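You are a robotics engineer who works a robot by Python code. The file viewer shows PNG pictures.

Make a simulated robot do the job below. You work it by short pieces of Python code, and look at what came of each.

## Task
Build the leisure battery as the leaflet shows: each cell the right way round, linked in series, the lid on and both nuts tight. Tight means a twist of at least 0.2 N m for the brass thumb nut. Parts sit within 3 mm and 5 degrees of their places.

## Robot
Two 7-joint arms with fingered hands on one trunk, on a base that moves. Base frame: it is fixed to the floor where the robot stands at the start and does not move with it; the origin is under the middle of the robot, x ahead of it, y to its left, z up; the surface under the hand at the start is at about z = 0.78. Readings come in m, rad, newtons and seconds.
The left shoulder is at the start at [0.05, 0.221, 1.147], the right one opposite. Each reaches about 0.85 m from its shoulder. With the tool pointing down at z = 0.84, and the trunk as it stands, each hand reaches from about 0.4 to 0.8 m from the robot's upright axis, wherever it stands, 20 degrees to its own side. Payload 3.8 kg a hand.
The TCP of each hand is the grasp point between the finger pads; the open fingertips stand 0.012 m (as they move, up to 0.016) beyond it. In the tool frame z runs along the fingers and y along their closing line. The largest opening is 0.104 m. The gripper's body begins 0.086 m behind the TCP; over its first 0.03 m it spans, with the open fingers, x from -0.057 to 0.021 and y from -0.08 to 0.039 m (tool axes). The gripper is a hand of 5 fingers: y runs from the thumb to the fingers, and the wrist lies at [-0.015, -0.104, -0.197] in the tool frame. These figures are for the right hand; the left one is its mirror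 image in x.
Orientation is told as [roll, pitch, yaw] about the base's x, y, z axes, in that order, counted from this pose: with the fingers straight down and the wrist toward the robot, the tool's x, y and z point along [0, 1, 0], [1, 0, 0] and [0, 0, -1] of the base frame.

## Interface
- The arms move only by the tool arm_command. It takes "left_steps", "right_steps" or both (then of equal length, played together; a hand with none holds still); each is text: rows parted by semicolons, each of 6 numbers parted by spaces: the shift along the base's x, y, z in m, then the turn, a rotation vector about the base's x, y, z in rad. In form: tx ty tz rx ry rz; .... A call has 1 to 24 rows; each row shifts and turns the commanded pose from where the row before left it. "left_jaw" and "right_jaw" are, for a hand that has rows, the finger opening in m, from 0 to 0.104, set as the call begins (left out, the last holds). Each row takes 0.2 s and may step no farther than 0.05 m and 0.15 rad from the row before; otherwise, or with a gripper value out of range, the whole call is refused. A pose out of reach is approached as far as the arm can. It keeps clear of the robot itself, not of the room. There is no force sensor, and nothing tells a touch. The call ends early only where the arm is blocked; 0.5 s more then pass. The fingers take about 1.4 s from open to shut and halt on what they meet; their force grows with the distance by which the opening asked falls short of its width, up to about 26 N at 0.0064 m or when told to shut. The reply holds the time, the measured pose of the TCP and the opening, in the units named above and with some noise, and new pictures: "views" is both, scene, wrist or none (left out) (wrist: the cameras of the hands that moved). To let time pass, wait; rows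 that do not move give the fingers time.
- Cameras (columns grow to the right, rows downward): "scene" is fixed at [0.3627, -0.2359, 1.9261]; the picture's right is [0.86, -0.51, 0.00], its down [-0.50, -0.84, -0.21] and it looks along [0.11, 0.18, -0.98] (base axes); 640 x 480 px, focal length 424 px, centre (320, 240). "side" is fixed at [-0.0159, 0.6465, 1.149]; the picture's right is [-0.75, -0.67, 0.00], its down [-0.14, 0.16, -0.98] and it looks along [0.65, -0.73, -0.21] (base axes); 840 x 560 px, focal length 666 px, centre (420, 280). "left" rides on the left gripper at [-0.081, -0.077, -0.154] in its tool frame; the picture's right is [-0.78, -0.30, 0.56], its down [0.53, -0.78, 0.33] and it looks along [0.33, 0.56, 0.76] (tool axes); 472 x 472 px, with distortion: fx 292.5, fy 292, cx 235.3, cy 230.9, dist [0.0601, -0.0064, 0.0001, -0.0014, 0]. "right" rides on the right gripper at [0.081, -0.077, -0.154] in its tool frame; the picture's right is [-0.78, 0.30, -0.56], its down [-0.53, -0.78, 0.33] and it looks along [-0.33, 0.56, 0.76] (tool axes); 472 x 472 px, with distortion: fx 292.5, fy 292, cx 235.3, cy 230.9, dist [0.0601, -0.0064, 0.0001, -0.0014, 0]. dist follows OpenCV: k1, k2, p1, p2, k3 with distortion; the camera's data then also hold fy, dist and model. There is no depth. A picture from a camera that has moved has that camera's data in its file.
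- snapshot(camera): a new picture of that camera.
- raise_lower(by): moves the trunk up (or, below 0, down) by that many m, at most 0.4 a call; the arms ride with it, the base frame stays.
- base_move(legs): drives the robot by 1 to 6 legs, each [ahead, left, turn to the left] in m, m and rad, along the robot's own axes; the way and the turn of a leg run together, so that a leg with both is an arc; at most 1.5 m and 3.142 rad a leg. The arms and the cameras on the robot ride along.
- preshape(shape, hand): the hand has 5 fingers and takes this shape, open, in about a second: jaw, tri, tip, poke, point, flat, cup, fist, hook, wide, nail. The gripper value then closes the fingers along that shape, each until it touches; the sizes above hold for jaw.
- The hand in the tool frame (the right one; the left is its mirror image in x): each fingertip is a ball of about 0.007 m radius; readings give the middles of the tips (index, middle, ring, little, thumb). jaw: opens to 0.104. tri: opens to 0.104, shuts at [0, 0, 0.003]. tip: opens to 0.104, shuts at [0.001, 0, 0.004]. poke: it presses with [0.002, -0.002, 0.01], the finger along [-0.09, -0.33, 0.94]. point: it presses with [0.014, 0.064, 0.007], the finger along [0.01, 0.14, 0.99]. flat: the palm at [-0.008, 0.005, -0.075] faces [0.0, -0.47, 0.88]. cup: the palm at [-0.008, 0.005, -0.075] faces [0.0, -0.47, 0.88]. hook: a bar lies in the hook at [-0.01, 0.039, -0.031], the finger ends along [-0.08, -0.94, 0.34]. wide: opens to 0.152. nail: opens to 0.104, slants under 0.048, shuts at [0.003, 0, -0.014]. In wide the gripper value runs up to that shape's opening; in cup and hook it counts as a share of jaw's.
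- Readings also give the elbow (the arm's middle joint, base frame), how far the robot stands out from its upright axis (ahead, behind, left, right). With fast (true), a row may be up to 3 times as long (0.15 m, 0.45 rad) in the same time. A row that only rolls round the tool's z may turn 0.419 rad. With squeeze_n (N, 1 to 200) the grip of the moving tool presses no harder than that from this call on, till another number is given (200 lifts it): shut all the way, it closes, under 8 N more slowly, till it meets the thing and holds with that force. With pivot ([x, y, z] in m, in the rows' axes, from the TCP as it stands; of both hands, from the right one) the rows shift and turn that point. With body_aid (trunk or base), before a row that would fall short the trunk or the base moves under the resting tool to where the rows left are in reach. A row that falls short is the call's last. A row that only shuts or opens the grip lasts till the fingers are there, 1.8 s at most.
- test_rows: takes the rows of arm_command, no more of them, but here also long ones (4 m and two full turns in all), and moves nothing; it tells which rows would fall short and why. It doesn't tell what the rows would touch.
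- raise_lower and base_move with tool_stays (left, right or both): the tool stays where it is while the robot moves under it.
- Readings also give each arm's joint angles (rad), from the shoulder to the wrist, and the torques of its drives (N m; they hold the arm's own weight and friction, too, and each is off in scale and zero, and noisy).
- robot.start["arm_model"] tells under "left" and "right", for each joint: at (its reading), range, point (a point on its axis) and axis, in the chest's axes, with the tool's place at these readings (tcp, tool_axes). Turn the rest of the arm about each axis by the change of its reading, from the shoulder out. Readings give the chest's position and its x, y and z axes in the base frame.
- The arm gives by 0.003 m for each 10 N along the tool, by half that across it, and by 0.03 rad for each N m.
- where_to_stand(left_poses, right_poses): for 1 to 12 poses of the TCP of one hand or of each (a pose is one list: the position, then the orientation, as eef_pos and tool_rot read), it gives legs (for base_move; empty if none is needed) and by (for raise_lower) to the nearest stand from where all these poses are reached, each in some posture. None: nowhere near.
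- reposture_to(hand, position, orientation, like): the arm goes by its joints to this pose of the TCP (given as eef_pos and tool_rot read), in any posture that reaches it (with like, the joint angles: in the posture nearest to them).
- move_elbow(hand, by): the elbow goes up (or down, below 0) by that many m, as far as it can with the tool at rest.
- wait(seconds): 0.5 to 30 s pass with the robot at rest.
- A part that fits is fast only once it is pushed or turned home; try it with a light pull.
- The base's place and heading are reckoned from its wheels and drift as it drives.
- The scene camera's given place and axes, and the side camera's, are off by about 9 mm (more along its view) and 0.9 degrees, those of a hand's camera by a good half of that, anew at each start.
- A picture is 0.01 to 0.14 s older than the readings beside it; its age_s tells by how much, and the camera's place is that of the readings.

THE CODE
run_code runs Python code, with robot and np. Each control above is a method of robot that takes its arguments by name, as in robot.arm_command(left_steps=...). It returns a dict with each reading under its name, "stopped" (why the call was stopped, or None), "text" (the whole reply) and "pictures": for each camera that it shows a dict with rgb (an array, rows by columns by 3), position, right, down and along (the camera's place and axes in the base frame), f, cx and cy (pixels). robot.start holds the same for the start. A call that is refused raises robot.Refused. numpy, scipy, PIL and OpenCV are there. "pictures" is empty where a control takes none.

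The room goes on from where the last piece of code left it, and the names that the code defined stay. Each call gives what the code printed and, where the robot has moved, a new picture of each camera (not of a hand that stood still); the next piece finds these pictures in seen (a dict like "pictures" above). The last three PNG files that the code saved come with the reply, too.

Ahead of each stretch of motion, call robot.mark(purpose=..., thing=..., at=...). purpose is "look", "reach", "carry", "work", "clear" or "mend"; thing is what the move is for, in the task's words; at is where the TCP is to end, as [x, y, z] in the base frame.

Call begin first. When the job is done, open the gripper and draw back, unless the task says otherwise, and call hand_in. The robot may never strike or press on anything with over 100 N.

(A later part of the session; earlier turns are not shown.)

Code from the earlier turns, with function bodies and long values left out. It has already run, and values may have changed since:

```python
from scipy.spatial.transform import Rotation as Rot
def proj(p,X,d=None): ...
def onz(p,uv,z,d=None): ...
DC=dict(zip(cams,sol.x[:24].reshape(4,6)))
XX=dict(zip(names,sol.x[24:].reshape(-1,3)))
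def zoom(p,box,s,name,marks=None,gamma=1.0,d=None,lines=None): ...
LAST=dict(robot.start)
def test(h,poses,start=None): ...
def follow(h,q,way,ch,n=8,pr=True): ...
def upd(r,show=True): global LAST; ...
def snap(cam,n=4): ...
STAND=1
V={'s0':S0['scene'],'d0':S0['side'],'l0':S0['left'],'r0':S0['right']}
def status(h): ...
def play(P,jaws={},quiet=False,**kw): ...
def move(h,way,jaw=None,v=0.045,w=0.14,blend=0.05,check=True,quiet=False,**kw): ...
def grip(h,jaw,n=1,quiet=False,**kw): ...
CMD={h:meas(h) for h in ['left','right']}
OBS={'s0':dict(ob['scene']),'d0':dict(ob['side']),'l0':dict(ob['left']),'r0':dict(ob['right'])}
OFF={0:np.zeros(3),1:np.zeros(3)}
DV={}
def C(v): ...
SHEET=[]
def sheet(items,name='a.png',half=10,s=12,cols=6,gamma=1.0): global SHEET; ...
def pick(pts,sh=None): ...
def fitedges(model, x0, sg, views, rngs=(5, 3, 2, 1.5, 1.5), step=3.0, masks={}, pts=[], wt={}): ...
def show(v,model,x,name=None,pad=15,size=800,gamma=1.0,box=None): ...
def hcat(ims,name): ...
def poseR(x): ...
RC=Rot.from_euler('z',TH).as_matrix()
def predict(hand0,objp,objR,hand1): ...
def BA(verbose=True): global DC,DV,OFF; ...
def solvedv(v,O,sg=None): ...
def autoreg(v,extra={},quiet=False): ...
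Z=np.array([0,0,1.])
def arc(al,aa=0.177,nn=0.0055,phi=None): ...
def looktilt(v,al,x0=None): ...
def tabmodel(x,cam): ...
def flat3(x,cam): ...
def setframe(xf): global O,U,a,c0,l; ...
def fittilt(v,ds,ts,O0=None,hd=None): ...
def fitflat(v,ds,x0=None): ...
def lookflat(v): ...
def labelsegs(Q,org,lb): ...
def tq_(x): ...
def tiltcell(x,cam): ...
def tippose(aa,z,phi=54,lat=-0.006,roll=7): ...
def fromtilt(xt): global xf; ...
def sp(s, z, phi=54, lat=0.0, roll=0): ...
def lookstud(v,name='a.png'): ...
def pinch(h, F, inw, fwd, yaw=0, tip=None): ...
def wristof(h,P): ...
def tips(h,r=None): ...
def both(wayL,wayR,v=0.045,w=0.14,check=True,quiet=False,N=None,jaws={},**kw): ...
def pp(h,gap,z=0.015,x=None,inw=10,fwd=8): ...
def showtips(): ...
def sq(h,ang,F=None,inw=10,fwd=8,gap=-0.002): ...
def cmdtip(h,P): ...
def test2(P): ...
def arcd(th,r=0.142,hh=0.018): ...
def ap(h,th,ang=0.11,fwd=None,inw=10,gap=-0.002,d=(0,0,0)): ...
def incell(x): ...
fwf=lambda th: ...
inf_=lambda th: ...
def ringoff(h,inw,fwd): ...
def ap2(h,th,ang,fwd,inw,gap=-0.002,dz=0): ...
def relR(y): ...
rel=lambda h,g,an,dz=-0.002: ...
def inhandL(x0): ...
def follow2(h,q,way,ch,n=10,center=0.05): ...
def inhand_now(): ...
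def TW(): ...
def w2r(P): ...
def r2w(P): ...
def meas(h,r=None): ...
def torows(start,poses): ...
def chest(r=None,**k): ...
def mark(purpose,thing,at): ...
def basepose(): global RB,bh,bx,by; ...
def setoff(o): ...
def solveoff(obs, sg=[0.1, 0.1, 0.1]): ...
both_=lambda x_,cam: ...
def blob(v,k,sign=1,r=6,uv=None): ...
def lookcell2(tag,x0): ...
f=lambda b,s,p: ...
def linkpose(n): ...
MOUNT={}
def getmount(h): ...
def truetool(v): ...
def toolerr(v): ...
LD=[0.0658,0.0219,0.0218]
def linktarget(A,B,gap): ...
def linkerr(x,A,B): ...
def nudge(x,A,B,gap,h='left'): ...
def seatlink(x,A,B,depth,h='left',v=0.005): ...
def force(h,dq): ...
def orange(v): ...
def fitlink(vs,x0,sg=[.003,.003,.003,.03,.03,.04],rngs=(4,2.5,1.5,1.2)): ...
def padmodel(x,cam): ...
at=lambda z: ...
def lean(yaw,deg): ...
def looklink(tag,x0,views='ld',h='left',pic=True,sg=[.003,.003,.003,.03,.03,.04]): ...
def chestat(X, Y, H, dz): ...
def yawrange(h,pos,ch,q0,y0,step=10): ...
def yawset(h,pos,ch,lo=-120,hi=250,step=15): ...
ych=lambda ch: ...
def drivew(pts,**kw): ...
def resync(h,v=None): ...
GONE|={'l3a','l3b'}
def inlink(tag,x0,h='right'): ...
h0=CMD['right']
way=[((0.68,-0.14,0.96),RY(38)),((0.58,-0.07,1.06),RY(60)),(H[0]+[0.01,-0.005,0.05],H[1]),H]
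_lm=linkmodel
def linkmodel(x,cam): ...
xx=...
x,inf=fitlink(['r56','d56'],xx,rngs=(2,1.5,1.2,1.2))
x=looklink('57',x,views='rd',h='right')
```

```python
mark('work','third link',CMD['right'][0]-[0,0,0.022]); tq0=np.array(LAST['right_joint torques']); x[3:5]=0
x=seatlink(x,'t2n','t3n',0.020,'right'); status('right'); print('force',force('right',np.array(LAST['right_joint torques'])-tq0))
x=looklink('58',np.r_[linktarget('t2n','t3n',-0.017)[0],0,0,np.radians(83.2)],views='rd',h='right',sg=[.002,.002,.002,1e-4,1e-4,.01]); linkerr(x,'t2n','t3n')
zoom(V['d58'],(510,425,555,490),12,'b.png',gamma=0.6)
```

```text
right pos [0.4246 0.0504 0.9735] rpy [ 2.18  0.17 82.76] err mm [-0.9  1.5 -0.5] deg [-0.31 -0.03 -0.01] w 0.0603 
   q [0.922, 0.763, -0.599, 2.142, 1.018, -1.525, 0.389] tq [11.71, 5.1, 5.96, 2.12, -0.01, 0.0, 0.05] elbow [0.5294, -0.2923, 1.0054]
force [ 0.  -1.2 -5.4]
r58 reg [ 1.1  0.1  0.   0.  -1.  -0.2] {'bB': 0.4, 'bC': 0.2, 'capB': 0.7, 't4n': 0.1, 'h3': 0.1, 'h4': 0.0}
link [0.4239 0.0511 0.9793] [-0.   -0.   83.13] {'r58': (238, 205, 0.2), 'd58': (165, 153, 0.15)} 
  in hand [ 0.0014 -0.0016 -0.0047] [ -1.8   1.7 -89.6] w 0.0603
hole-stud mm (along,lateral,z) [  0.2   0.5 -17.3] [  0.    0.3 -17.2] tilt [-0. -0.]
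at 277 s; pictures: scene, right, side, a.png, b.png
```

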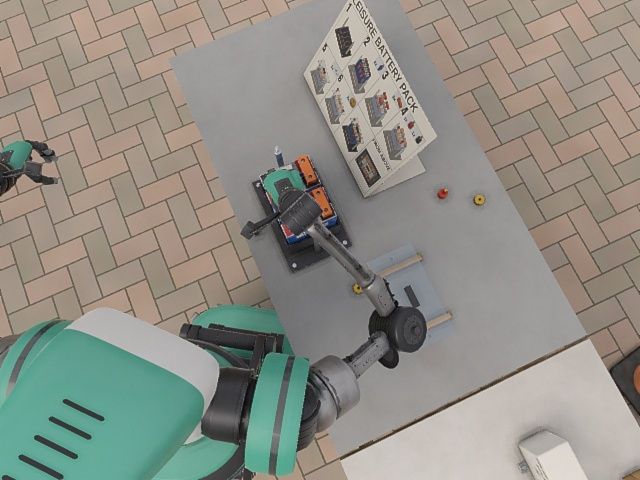

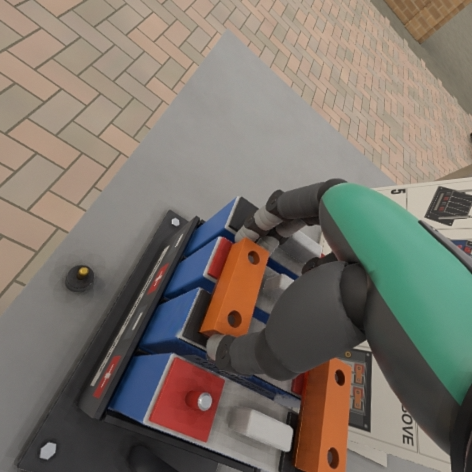

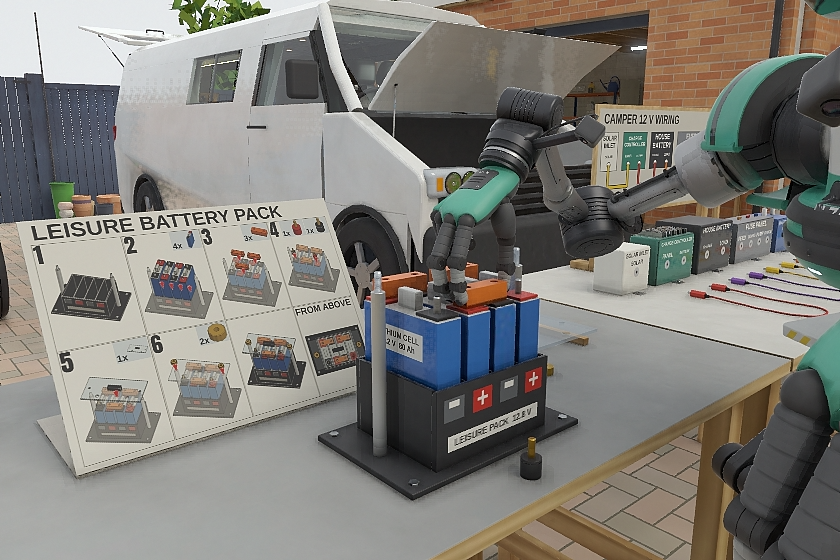

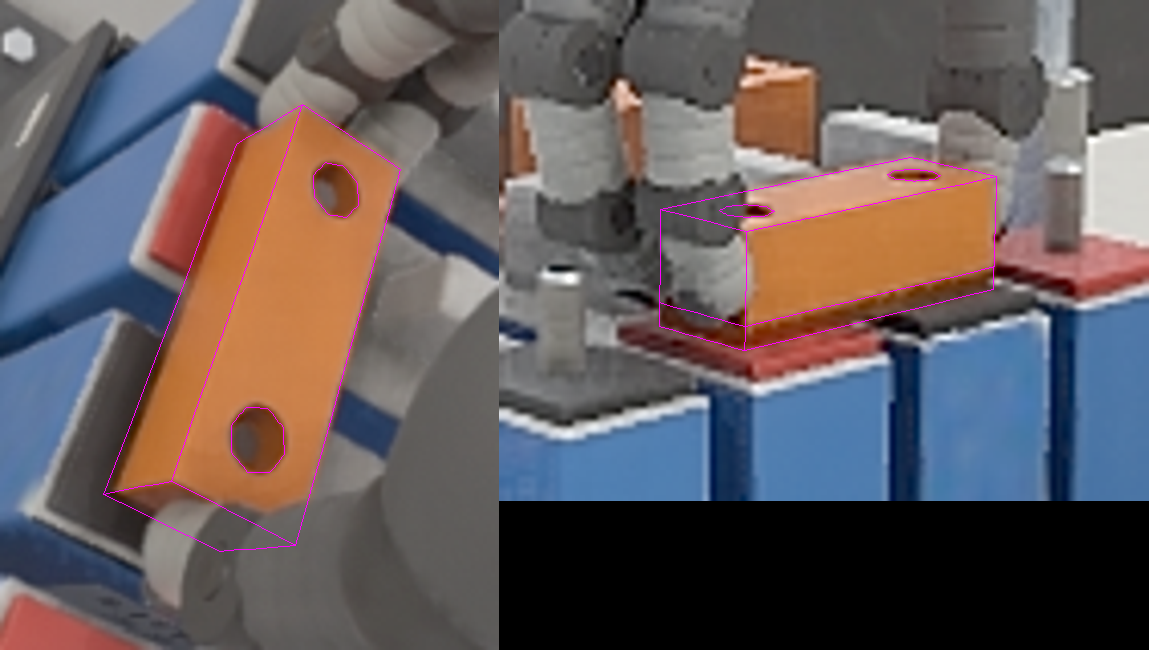

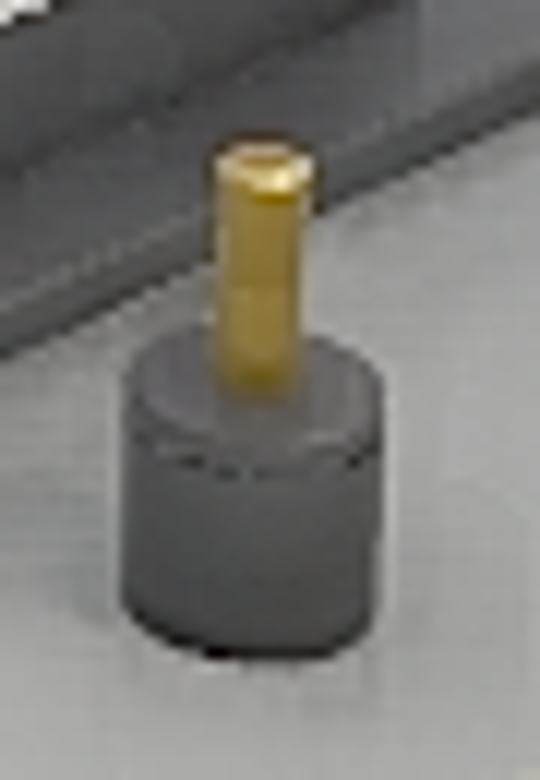

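```python
x3=x.copy()
def cylsegs(c,R,r,z0,z1,cam,n=14,top=True,bot=True):
    e=R.T@(np.array(cam)-c); ph=np.arctan2(e[1],e[0]); dl=np.arccos(min(0.99,r/max(np.hypot(e[0],e[1]),1e-6))); S=[]
    Pt=lambda t,z:c+R@[r*np.cos(t),r*np.sin(t),z]; k=1/np.sqrt(np.cos(np.pi/n))
    Pk=lambda t,z:c+R@[k*r*np.cos(t),k*r*np.sin(t),z]
    for s in(-1,1): S.append((Pt(ph+s*dl,z0),Pt(ph+s*dl,z1),True))
    ts=ph+np.linspace(-np.pi,np.pi,n+1)
    for t0,t1 in zip(ts,ts[1:]):
        front=abs((t0+t1)/2-ph)<dl
        S.append((Pk(t0,z1),Pk(t1,z1),top and(e[2]>z1 or front))); S.append((Pk(t0,z0),Pk(t1,z0),bot and(front or e[2]<z0)))
    return S
KD=[0.012,0.022,0.004,0.022]
def capmodel(x,cam):
    # x: centre of the body's top face, two tilts, [dims]
    R=Rot.from_rotvec([x[3],x[4],0]).as_matrix(); d=x[5:9] if len(x)>5 else KD
    return cylsegs(x[:3],R,d[0],-d[1],0,cam)+cylsegs(x[:3],R,d[2],0,d[3],cam,n=8,bot=False)
xk,inf=fitedges(capmodel,[*XX['capB'][:2],0.802,0,0,*KD],[.002,.002,.001,1e-5,1e-5,.001,.001,.0005,.001],['r58','d58','l34'],rngs=(3,2,1.5,1.2),step=1.2); print(xk,inf['n'])
hcat([show(v,capmodel,xk,size=450,pad=8,gamma=0.6) for v in['r58','d58','l34']],'a.png')
gk=np.r_[xk[:2],0.7975]; Rk=lean(83,12)
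p,R=CMD['right']
way=[((0.345,0.062,1.005),lean(83,10)),(gk+[-0.002,0,0.04],Rk)]
print('cam',gk+Rk@MOUNT['right'][0],'wrist',wristof('right',(gk,Rk)))
follow('right',LAST['right_joint angles'],[(p+[0,0,0.035],R)]+way+[(gk,Rk),((0.345,0.075,1.0),lean(90,10)),((0.433,0.1166,1.03),lean(125,12)),((0.433,0.1166,0.975),lean(125,12))],chest())
print(test('right',[(p+[0,0,0.035],R)]+[(np.array(a_),b_) for a_,b_ in way]+[(gk,Rk)]))
```

```text
[ 0.3377  0.0679  0.802  -0.     -0.      0.012   0.0216  0.0037  0.0217] {'r58': (97, 68, 0.22), 'd58': (114, 108, 0.15), 'l34': (107, 80, 0.32)}
cam [0.2179 0.005  0.9313] wrist [ 0.2988 -0.0325  0.9935]
[0.425 0.049 1.009]  [ 1.21  0.91 -0.82  2.14  1.2  -1.42  0.49] margin 0.37 err 0.000 elbow [ 0.52 -0.34  1.07]
[0.345 0.062 1.005]  [ 1.57  0.74 -1.24  2.26  1.03 -1.52  0.82] margin 0.25 err 0.000 elbow [ 0.52 -0.28  1.12]
[0.336 0.068 0.838]  [ 1.36  0.71 -1.6   2.2   0.56 -1.29  0.97] margin 0.23 err 0.000 elbow [ 0.51 -0.28  1.06]
[0.338 0.068 0.798]  [ 1.22  0.71 -1.58  2.14  0.44 -1.25  0.94] margin 0.32 err 0.000 elbow [ 0.5  -0.29  1.03]
[0.345 0.075 1.   ]  [ 1.61  0.76 -1.3   2.22  1.08 -1.4   0.69] margin 0.27 err 0.000 elbow [ 0.52 -0.28  1.13]
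[0.433 0.117 1.03 ]  [ 1.61  0.8  -1.22  1.78  1.61 -1.19 -0.41] margin 0.33 err 0.000 elbow [ 0.53 -0.29  1.13]
[0.433 0.117 0.975]  [ 1.51  0.82 -1.25  1.81  1.53 -1.09 -0.43] margin 0.70 err 0.000 elbow [ 0.53 -0.3   1.11]
every row is in reach
right fingertips at the last pose, as now bent (base frame): [[0.343, 0.139, 0.788], [0.36, 0.138, 0.792], [0.359, 0.099, 0.863], [0.37, 0.096, 0.87], [0.346, 0.063, 0.791]]
at 277 s; pictures: scene, side, a.png
```

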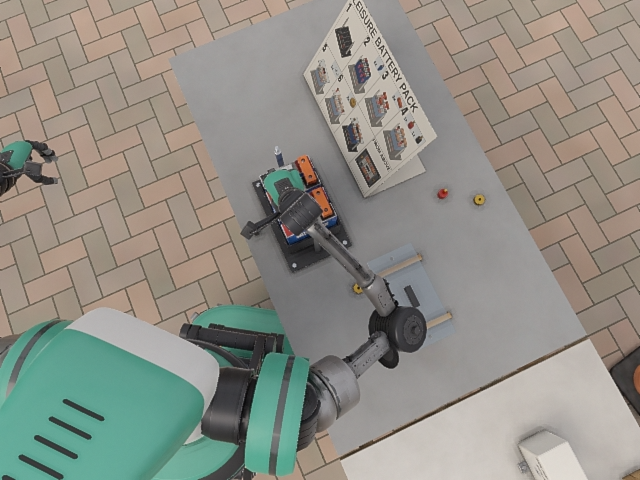

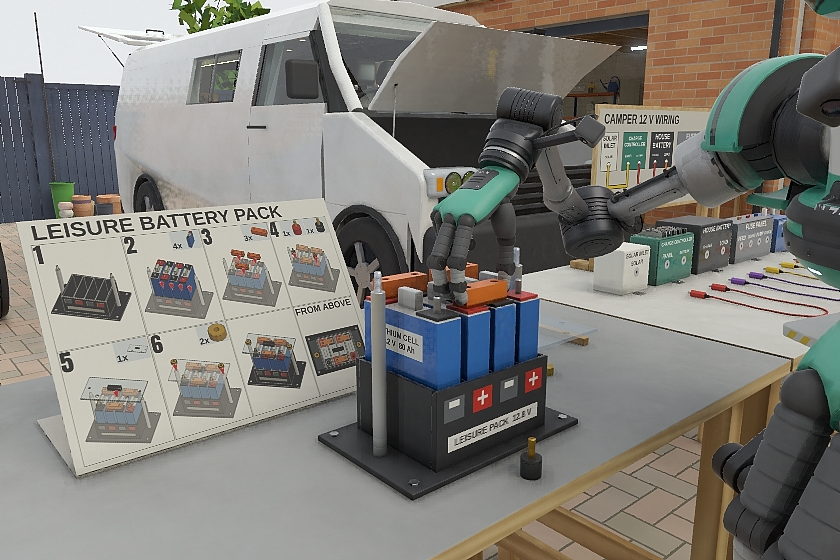

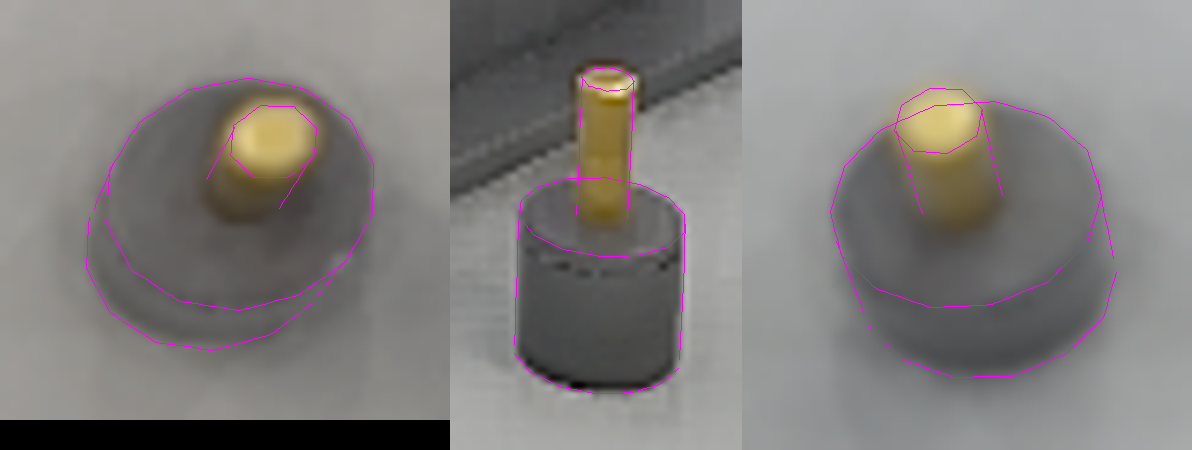

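```python
KD=[0.012,0.0212,0.0039,0.022]
mark('clear','third link',p+[0,0,0.035])
play({'right':[(p+[0,0,0.002],R),(p+[0,0,0.002],R),(p+[0,0,0.012],R),(p+[-0.003,0,0.034],R)]},{'right':0.075},quiet=True); print(LAST['right_width'])
mark('reach','black terminal cap',gk)
move('right',way,jaw=0.046,blend=0.04,v=0.04)
def lookcap(tag,x0,views='rd',h='right',pic=True,sg=[.003,.003,.002,.03,.03],rngs=(5,3,2,1.5,1.2),reg=True):
    c_=h[0]; V[c_+tag]=snap(h,3); DV.pop(c_+tag,None)
    if 'd' in views: V['d'+tag]=snap('side',3)
    if reg: autoreg(c_+tag)
    vs=[v+tag for v in views]
    x,inf=fitedges(capmodel,x0,sg,vs,rngs=rngs,step=1.2); tp,tR=truetool(c_+tag)
    print('cap',x[:3],np.degrees(x[3:]).round(2),inf['n'],'in hand',tR.T@(x[:3]-tp),'w',LAST[h+'_width'])
    if pic: hcat([show(v,capmodel,x,size=600,pad=25,gamma=0.6) for v in vs],'a.png')
    return x
x=lookcap('59',[*xk[:2],0.8015,0,0],sg=[.003,.003,.0005,1e-5,1e-5]); e=toolerr('r59')
```

```text
0.0767
t 280.7 rows 8
right pos [0.3358 0.0705 0.8317] rpy [-12.2    0.46  83.22] err mm [ 0.1  2.6 -5.8] deg [-0.48 -0.15  0.22] w 0.0467 
   q [0.866, 0.621, -1.134, 2.178, 0.386, -1.454, 0.628] tq [11.88, 0.78, 7.11, 4.77, -0.78, 0.4, 0.15] elbow [0.4974, -0.2619, 0.964]
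no registration r59 []
cap [0.3379 0.0676 0.7982] [-0.  0.] {'r59': (171, 132, 0.28), 'd59': (83, 73, 0.28)} in hand [ 0.0035 -0.0021  0.0353] w 0.0467
r59 true-cmd mm [-1.4  2.5 -4.1] deg [-0.41 -0.03  0.24]
at 281 s; pictures: scene, right, side, a.png
```

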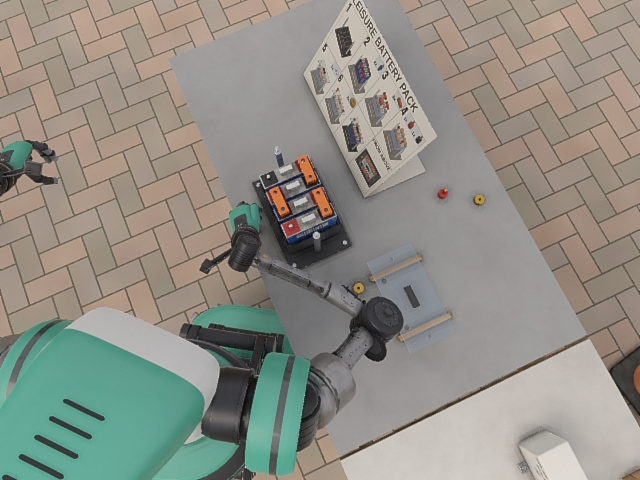

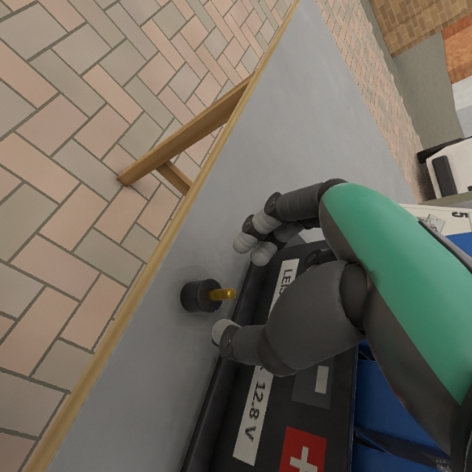

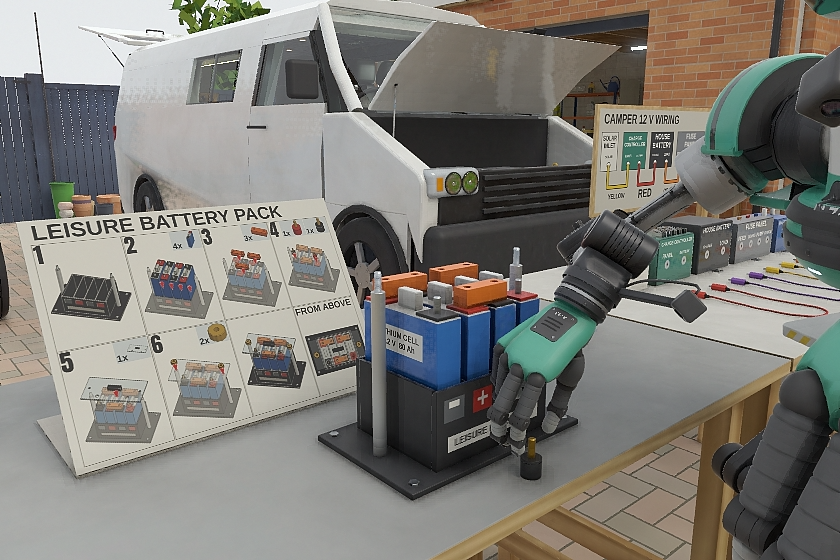

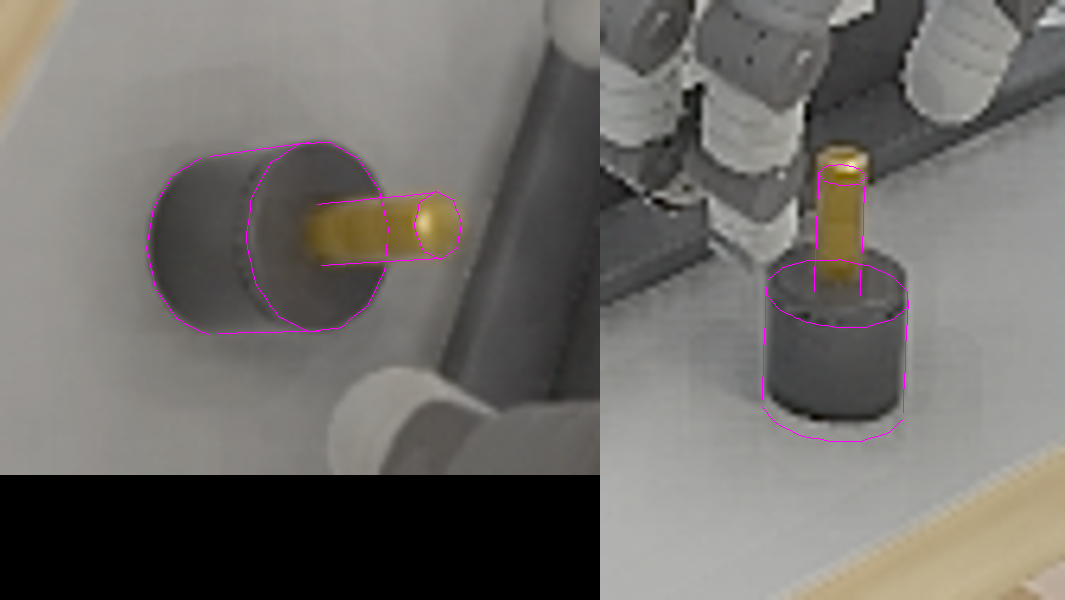

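```python
def regon(v,model,xw,xfit,pts):
    # register view v so that the object, fitted at xfit in it, lies at its known place xw
    keep=dict(XX); O_={}
    for i,d in enumerate(pts): O_['_%d'%i]=proj(C(v),xfit[:3]+d)[0]; XX['_%d'%i]=np.array(xw[:3])+d
    solvedv(v,O_)
    for i in range(len(pts)): XX.pop('_%d'%i)
    print('DV',(DV[v]*1000).round(1))
xr,inf=fitedges(capmodel,x,[.003,.003,.003,1e-5,1e-5],['r59'],rngs=(2,1.5,1.2),step=1.2); print(xr,inf['n'])
regon('r59',capmodel,[*xk[:2],0.8015],xr,[np.array([0,0,0.022]),np.array([0,0,-0.021]),np.array([0,0.012,0]),np.array([0,-0.012,0])]); e=toolerr('r59')
tp,tR=truetool('r59'); FT=tp+np.array(LAST['right_fingertips'])@tR.T
hcat([zoom(V['d59'],(480,390,580,490),7,None,marks=proj(C('d59'),FT),gamma=0.7),zoom(V['r59'],(170,200,310,360),4.4,None,marks=proj(C('r59'),FT),gamma=0.7)],'a.png')
```

```text
[ 0.3368  0.0671  0.7998  0.     -0.    ] {'r59': (172, 132, 0.26)}
DV [ 0.6  0.6  1.2  1.3 -2.2  0.4]
r59 true-cmd mm [-0.5  3.3 -2.5] deg [-0.34 -0.16  0.26]
at 281 s; pictures: a.png
```

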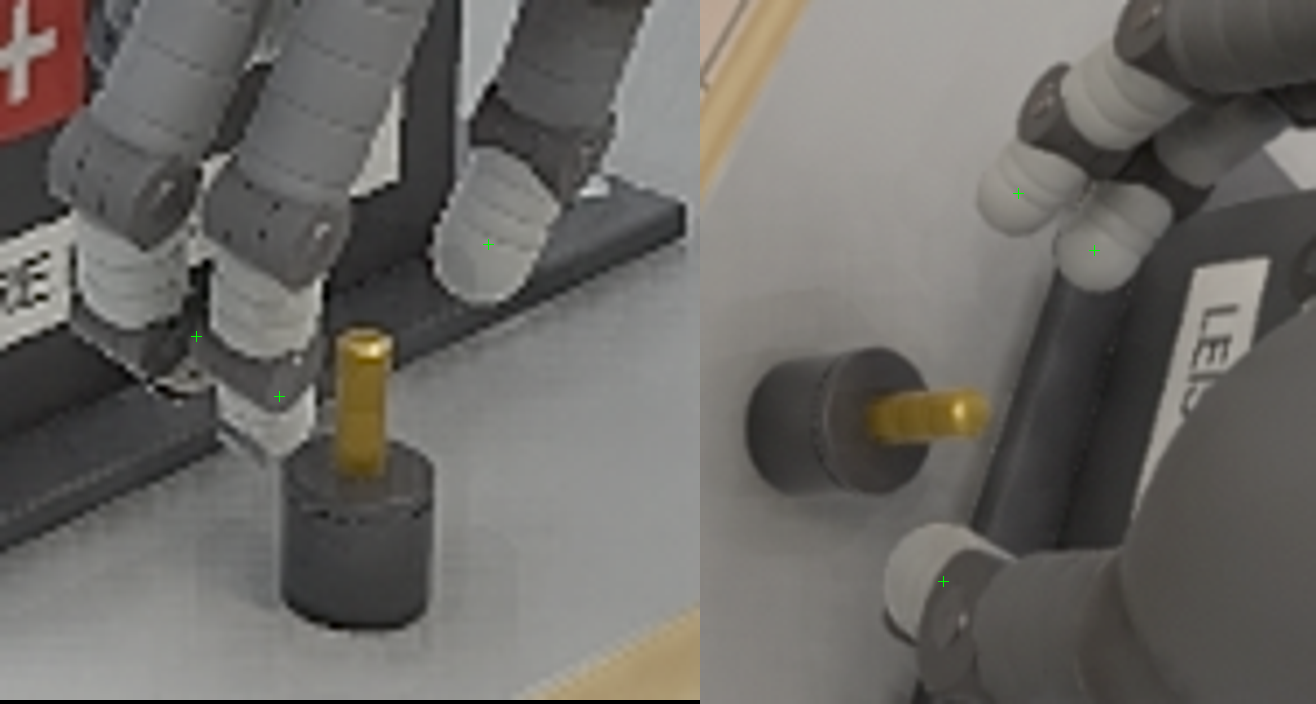

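```python
CMD['right']=(CMD['right'][0]+e,CMD['right'][1])
gk=np.r_[xk[:2],0.7937]-Rk@[0,0.0005,0.004]
move('right',[(gk+[0,0,0.012],Rk),(gk,Rk)],v=0.018,quiet=True,blend=0.005); grip('right',0.0,quiet=True); status('right'); print(LAST['right_fingertips'])
GONE|={'capB'}
x=lookcap('60',[*xk[:2],0.8015,0,0],reg=False)
```

```text
right pos [0.3371 0.0653 0.7959] rpy [-12.2    0.46  83.28] err mm [ 0.3 -2.2 -1.7] deg [-0.48 -0.15  0.28] w 0.0172 
   q [0.805, 0.644, -1.169, 2.142, 0.314, -1.365, 0.639] tq [11.34, 1.27, 6.95, 5.07, -0.74, 0.35, 0.15] elbow [0.4963, -0.2782, 0.9541]
[[0.0085, 0.0158, 0.0037], [-0.0091, 0.0132, 0.0039], [-0.0254, -0.0071, -0.0564], [-0.0365, -0.0077, -0.0625], [0.0, -0.0166, 0.0031]]
cap [0.3363 0.067  0.8006] [-1.45  2.86] {'r60': (174, 142, 0.21), 'd60': (68, 39, 0.45)} in hand [-0.0009  0.0006 -0.0033] w 0.0172
at 284 s; pictures: scene, right, side, a.png
```

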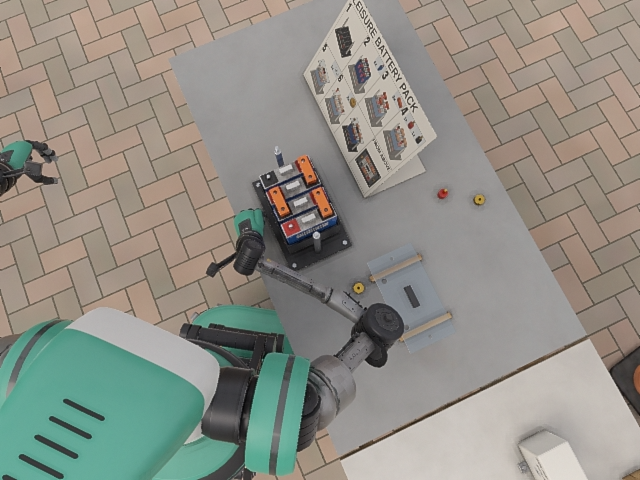

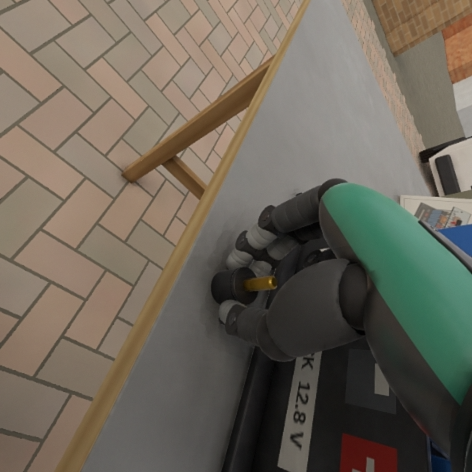

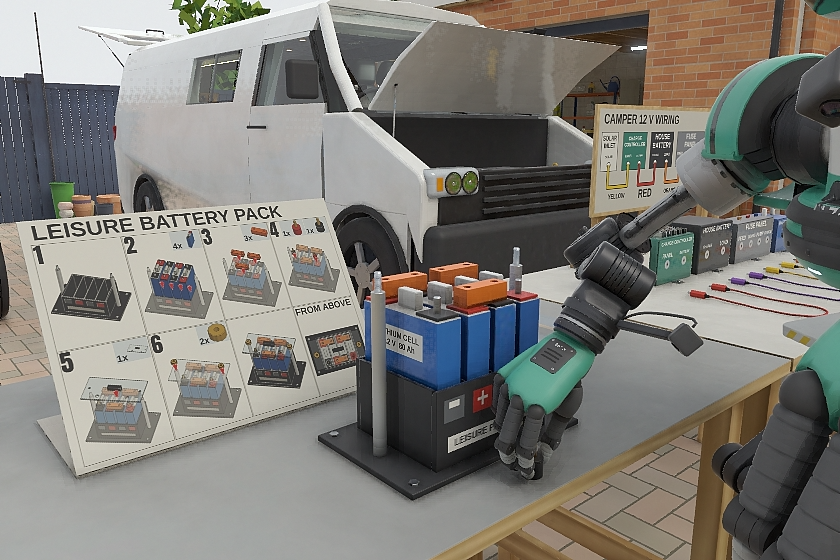

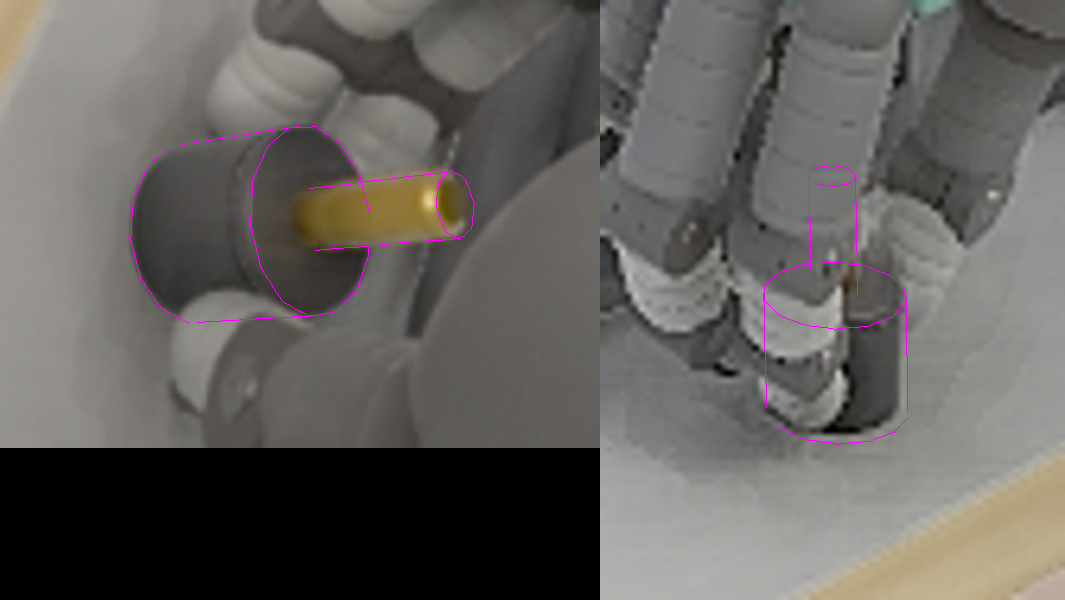

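```python
def capmodel(x,cam):
    R=Rot.from_rotvec([x[3],x[4],0]).as_matrix(); d=KD
    S=cylsegs(x[:3],R,d[0],-d[1],-0.0016,cam); e=R.T@(np.array(cam)-x[:3])
    return S+cylsegs(x[:3],R,d[2],0.0005,d[3]-0.0005,cam,n=8,bot=False)
def capR_(x): return Rot.from_rotvec([x[3],x[4],0]).as_matrix()
def cappredict(h0,x,h1):
    D=h1[1]@h0[1].T; p=h1[0]+D@(x[:3]-h0[0]); z=D@capR_(x)[:,2]; return np.r_[p,-z[1],z[0]]
def captarget(h0,x,k,gap,dyaw=0):
    z=capR_(x)[:,2]; D=Rot.from_euler('z',np.radians(dyaw)).as_matrix()@Rot.from_rotvec(np.cross(z,Z)).as_matrix()
    t=np.r_[XX[k][:2],0.9747+gap+KD[1]]; return t+D@(h0[0]-x[:3]),D@h0[1]
def caperr(x,k):
    b=x[:3]-capR_(x)[:,2]*KD[1]; e=(RC.T@(b-XX[k])*1000).round(1); print('cap foot - stud mm',e,'tilt',np.degrees(x[3:5]).round(1)); return e
x,inf=fitedges(capmodel,[*x[:2],0.8015,0,0],[.003,.003,.001,1e-4,1e-4],['r60'],rngs=(3,2,1.5,1.2),step=1.2); print(x,inf['n'])
h0=CMD['right']; p,R=h0
H=captarget(h0,x,'t1n',0.006,38)
way=[(p+[-0.003,0,0.05],R),((0.345,0.078,1.01),lean(92,12)),(H[0]+[-0.012,-0.005,0.03],H[1]),H]
mark('carry','black terminal cap',H[0]-[0,0,0.023])
move('right',way,blend=0.025,v=0.04); upd(robot.wait(seconds=0.5),False)
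x=lookcap('61',cappredict(h0,x,CMD['right'])); caperr(x,'t1n')
zoom(V['r61'],(0,0,472,472),2.5,'b.png',marks=proj(C('r61'),np.array([XX[k] for k in XX if k not in GONE])),gamma=0.8)
```

```text
[ 0.333   0.0653  0.8047 -0.      0.    ] {'r60': (171, 140, 0.31)}
t 286.2 rows 11
right pos [0.4335 0.1194 0.9936] rpy [-11.8    0.29 121.27] err mm [-1.1 -1.  -1.2] deg [-0.35  0.02  0.27] w 0.0143 
   q [1.15, 0.6, -0.724, 1.815, 1.227, -1.457, -0.398] tq [16.13, 2.7, 8.09, 3.44, 0.22, 0.73, 0.15] elbow [0.5313, -0.2227, 1.0299]
r61 reg [-0.1  1.   0.6  1.4 -0.7  1.7] {'bB': 0.0, 'h1': 0.1}
cap [0.431  0.1165 1.0035] [-1.5  -1.87] {'r61': (169, 132, 0.27), 'd61': (82, 48, 0.41)} in hand [ 0.0023 -0.0014 -0.0092] w 0.0143
cap foot - stud mm [-1.2 -0.5  7.6] tilt [-1.5 -1.9]
at 287 s; pictures: scene, right, side, a.png, b.png
```

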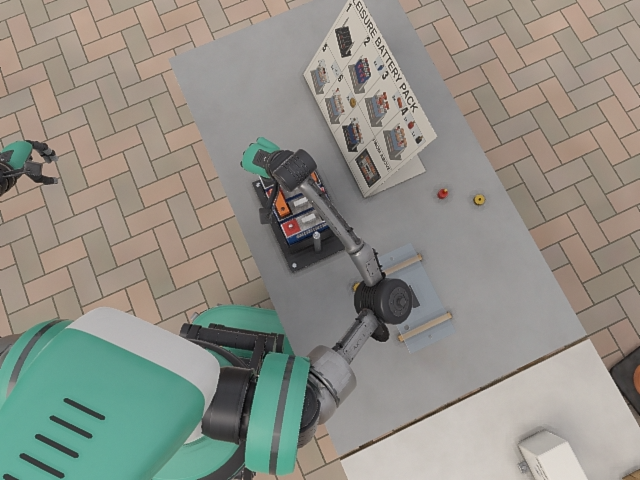

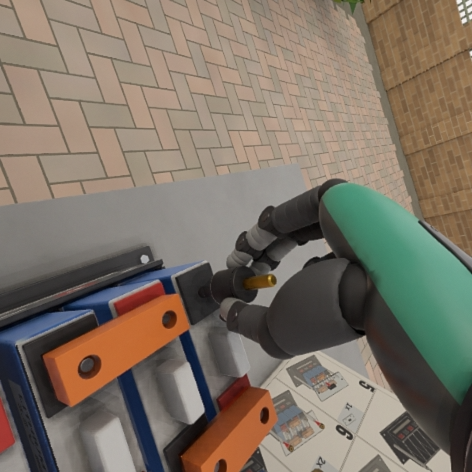

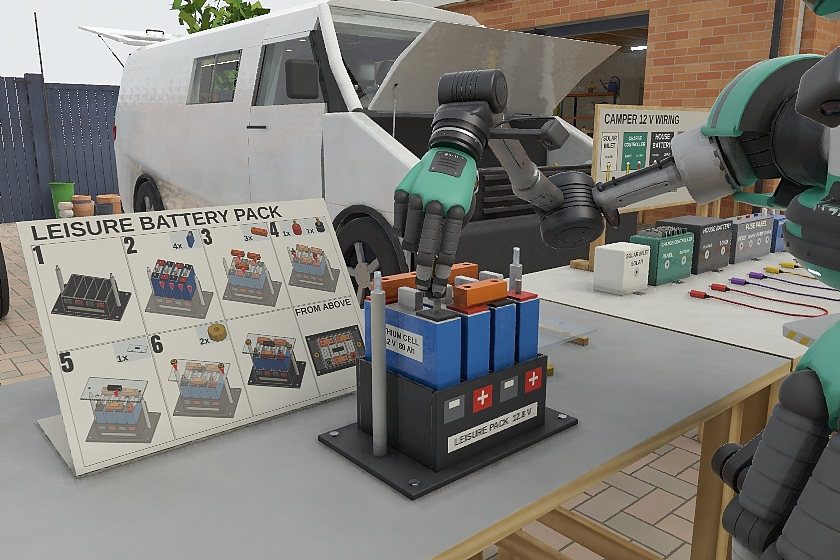

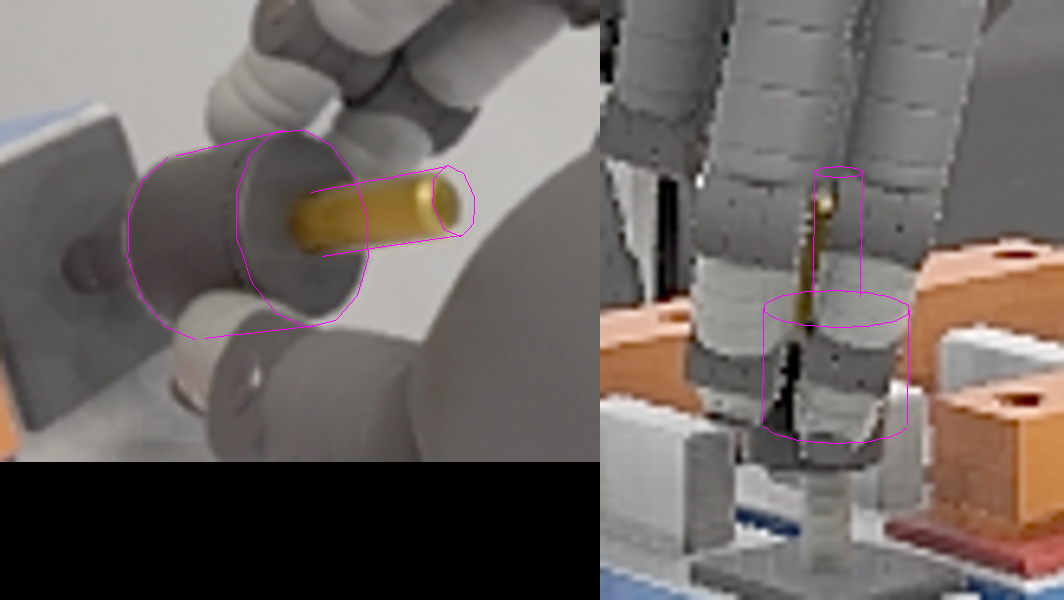

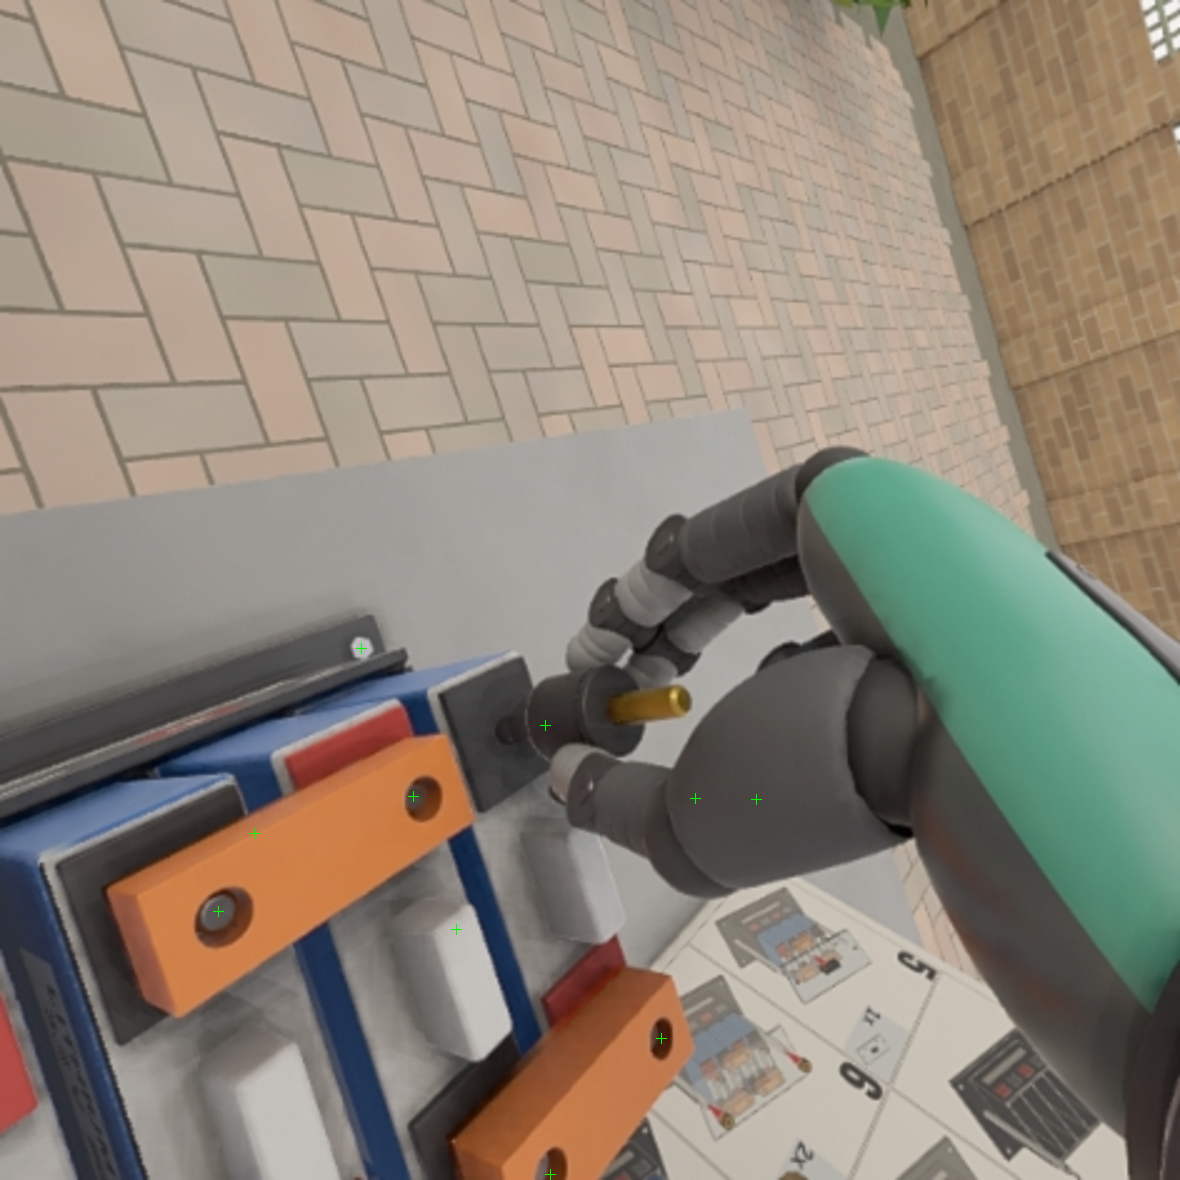

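```python
x0=x.copy(); d_=x[:3]-C('r61')['position']; d_/=np.linalg.norm(d_); x0[:3]+=0.006*d_; x0[3:]=0
for r_ in(0.012,0.0123,0.0126):
    KD[0]=r_; xx,inf=fitedges(capmodel,x0,[.002,.002,.002,.03,.03],['r61','d61'],rngs=(2,1.5,1.2,1.2),step=1.2,wt={'d61':2}); print(r_,xx,inf['n']); caperr(xx,'t1n')
KD[0]=0.012
xx,inf=fitedges(capmodel,x0,[.002,.002,.002,.03,.03],['r61','d61'],rngs=(2,1.5,1.2,1.2),step=1.2,wt={'d61':2})
def lines_(v,model,x): p_=C(v); return [proj(p_,[A,B]) for A,B,vis in model(x,p_['position']) if vis]
hcat([zoom(V['d61'],(415,245,460,320),12,None,gamma=0.55,marks=proj(C('d61'),XX['t1n'])),zoom(V['r61'],(195,255,285,315),10,None,gamma=0.55,lines=lines_('r61',capmodel,xx),marks=proj(C('r61'),np.array([XX['t1n'],XX['t1n']-[0,0,0.0176]])))],'a.png')
```

```text
0.012 [ 0.4324  0.1201  0.9996 -0.0359 -0.0134] {'r61': (159, 121, 0.3), 'd61': (84, 30, 1.19)}
cap foot - stud mm [-0.6  2.9  3.7] tilt [-2.1 -0.8]
0.0123 [ 0.4325  0.1202  0.999   0.0204 -0.0377] {'r61': (158, 127, 0.25), 'd61': (93, 40, 0.92)}
cap foot - stud mm [-0.2  4.3  3.1] tilt [ 1.2 -2.2]
0.0126 [ 0.4331  0.1211  0.9989 -0.0471 -0.0181] {'r61': (166, 131, 0.23), 'd61': (79, 21, 0.79)}
cap foot - stud mm [-0.   3.8  3. ] tilt [-2.7 -1. ]
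at 287 s; pictures: a.png
```

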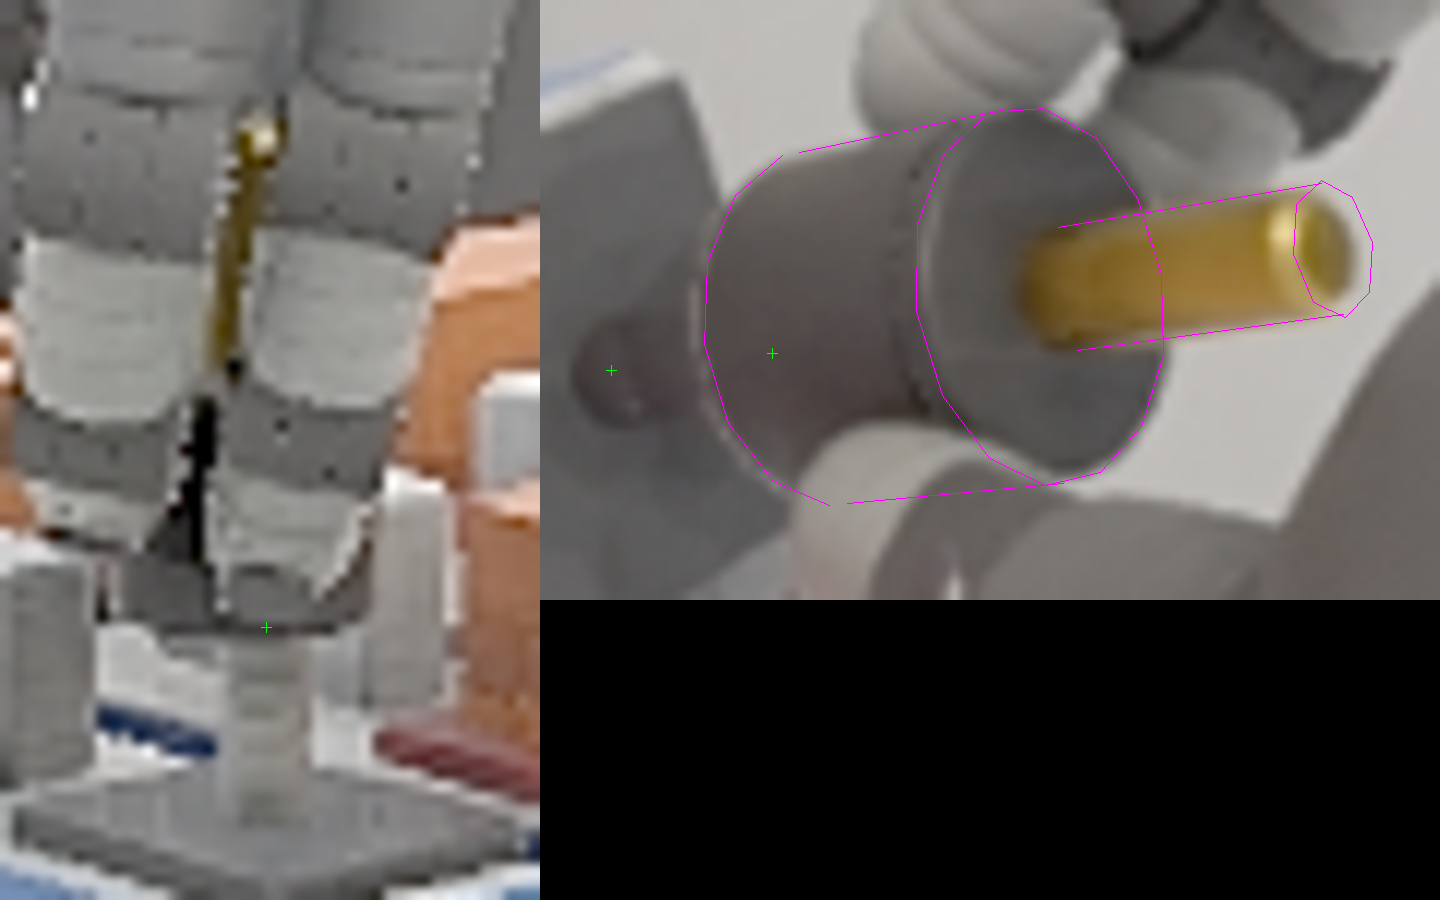

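```python
XX['h5']=x3[:3]+poseR(x3)@[0.022,0,0]; XX['h6']=x3[:3]+poseR(x3)@[-0.022,0,0]; XX['t1b']=XX['t1n']-[0,0,0.0176]
GONE|={'t2n','t3n'}
sheet([('r61',k) for k in['bB','h1','h5','h6','t1b']],name='a.png',half=16,s=8,cols=5,gamma=0.7)
```

```text
at 287 s; pictures: a.png
```

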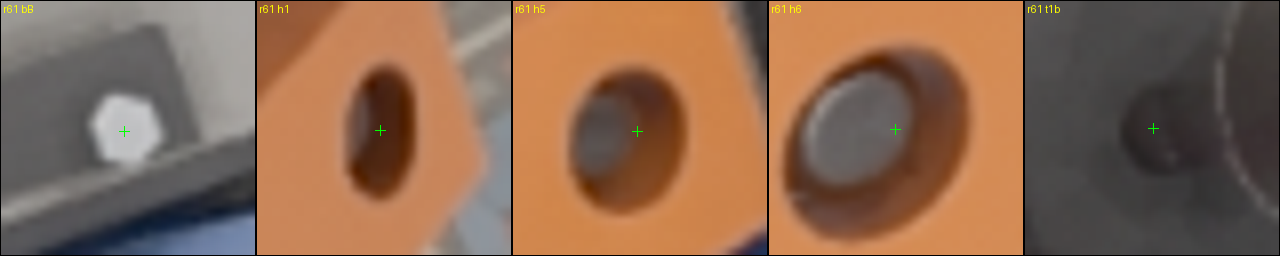

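```python
SHEET.append(('r61','t3n',*SHEET[3][2:])); sh_=[SHEET[i] for i in(0,1,4,5)]
pick([(126,131),(381,132),(1161,130),(857,129)],sh_); print(solvedv('r61',OBS['r61']),DV['r61'])
pick([(628,140),(876,143)],SHEET[2:4])
for k in('h5','h6'): XX[k]=onz(C('r61'),OBS['r61'][k],0.9793); print(k,XX[k]-XX['t2n' if k=='h5' else 't3n'])
KD[:]=[0.0122,0.0212,0.0038,0.0208]
side_foot=f((415,245),12,(242,605))
fn=lambda y:y[:3]-capR_(y)[:,2]*KD[1]
x,inf=fitedges(capmodel,x0,[.003,.003,.003,.02,.02],['r61'],rngs=(2.5,1.5,1.2,1.2),step=1.2,pts=[('d61',fn,np.array(side_foot))]*4+[('d61',lambda y:y[:3]+capR_(y)[:,2]*KD[3],np.array(f((415,245),12,(250,132))))]); print(x,inf['n']); caperr(x,'t1n')
print(proj(C('d61'),fn(x))[0]-side_foot)
tp,tR=truetool('r61'); print('in hand',tR.T@(x[:3]-tp)); toolerr('r61')
hcat([zoom(V['d61'],(415,245,460,320),8,None,gamma=0.55,lines=lines_('d61',capmodel,x)),zoom(V['r61'],(195,255,285,315),10,None,gamma=0.55,lines=lines_('r61',capmodel,x))],'a.png')
```

```text
{'bB': np.float64(0.040109161554567854), 'h1': np.float64(0.19714108887754422), 't1b': np.float64(0.8387209456125648), 't3n': np.float64(0.13196375229930166)} [-0.0002  0.0014  0.0004  0.0004 -0.0006  0.0009]
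h5 [ 0.0002 -0.0003  0.0045]
h6 [-0.0001 -0.0007  0.0046]
Traceback (most recent call last):
  File "code159", line 8, in <module>
    x,inf=fitedges(capmodel,x0,[.003,.003,.003,.02,.02],['r61'],rngs=(2.5,1.5,1.2,1.2),step=1.2,pts=[('d61',fn,np.array(side_foot))]*4+[('d61',lambda y:y[:3]+capR_(y)[:,2]*KD[3],np.array(f((415,245),12,(250,132))))]); print(x,inf['n']); caperr(x,'t1n')
          ~~~~~~~~^^^^^^^^^^^^^^^^^^^^^^^^^^^^^^^^^^^^^^^^^^^^^^^^^^^^^^^^^^^^^^^^^^^^^^^^^^^^^^^^^^^^^^^^^^^^^^^^^^^^^^^^^^^^^^^^^^^^^^^^^^^^^^^^^^^^^^^^^^^^^^^^^^^^^^^^^^^^^^^^^^^^^^^^^^^^^^^^^^^^^^^^^^^^^^^^^^^^^^
  File "code18", line 48, in fitedges
    sol=least_squares(res,(x-x0)/sg,loss='cauchy',f_scale=max(0.4,rng/5)); x=x0+sol.x*sg
  File "code18", line 46, in res
    for v,fn,uv in pts: r.append(3*(proj(cs[v],fn(y))[0]-uv))
                                         ~~^^^
KeyError: 'd61'
at 287 s; pictures: none, as the robot has not moved
```

```python
none=lambda uv:np.zeros(len(uv),bool)
def capfit2(rv,dv,x0,foot,tip=None):
    pts=[(dv,fn,np.array(foot))]*6+([(dv,lambda y:y[:3]+capR_(y)[:,2]*KD[3],np.array(tip))] if tip is not None else [])
    x,inf=fitedges(capmodel,x0,[.003,.003,.003,.02,.02],[rv,dv],rngs=(2.5,1.5,1.2,1.2),step=1.2,pts=pts,masks={dv:none}); tp,tR=truetool(rv)
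    print(x,inf['n'],'foot px',proj(C(dv),fn(x))[0]-foot,'in hand',tR.T@(x[:3]-tp)); return x
x=capfit2('r61','d61',x0,side_foot,f((415,245),12,(250,132))); caperr(x,'t1n'); toolerr('r61')
hcat([zoom(V['d61'],(415,245,460,320),8,None,gamma=0.55,lines=lines_('d61',capmodel,x)),zoom(V['r61'],(195,255,285,315),10,None,gamma=0.55,lines=lines_('r61',capmodel,x))],'a.png')
```

```text
[ 0.4324  0.12    0.9995 -0.0131 -0.0244] {'r61': (182, 143, 0.3), 'd61': (0, 0, 0)} foot px [ 0.0046 -0.8444] in hand [ 0.0002  0.0006 -0.005 ]
cap foot - stud mm [-0.5  3.4  3.6] tilt [-0.7 -1.4]
r61 true-cmd mm [-0.9 -0.3 -0.2] deg [-0.31  0.09  0.16]
at 287 s; pictures: a.png
```

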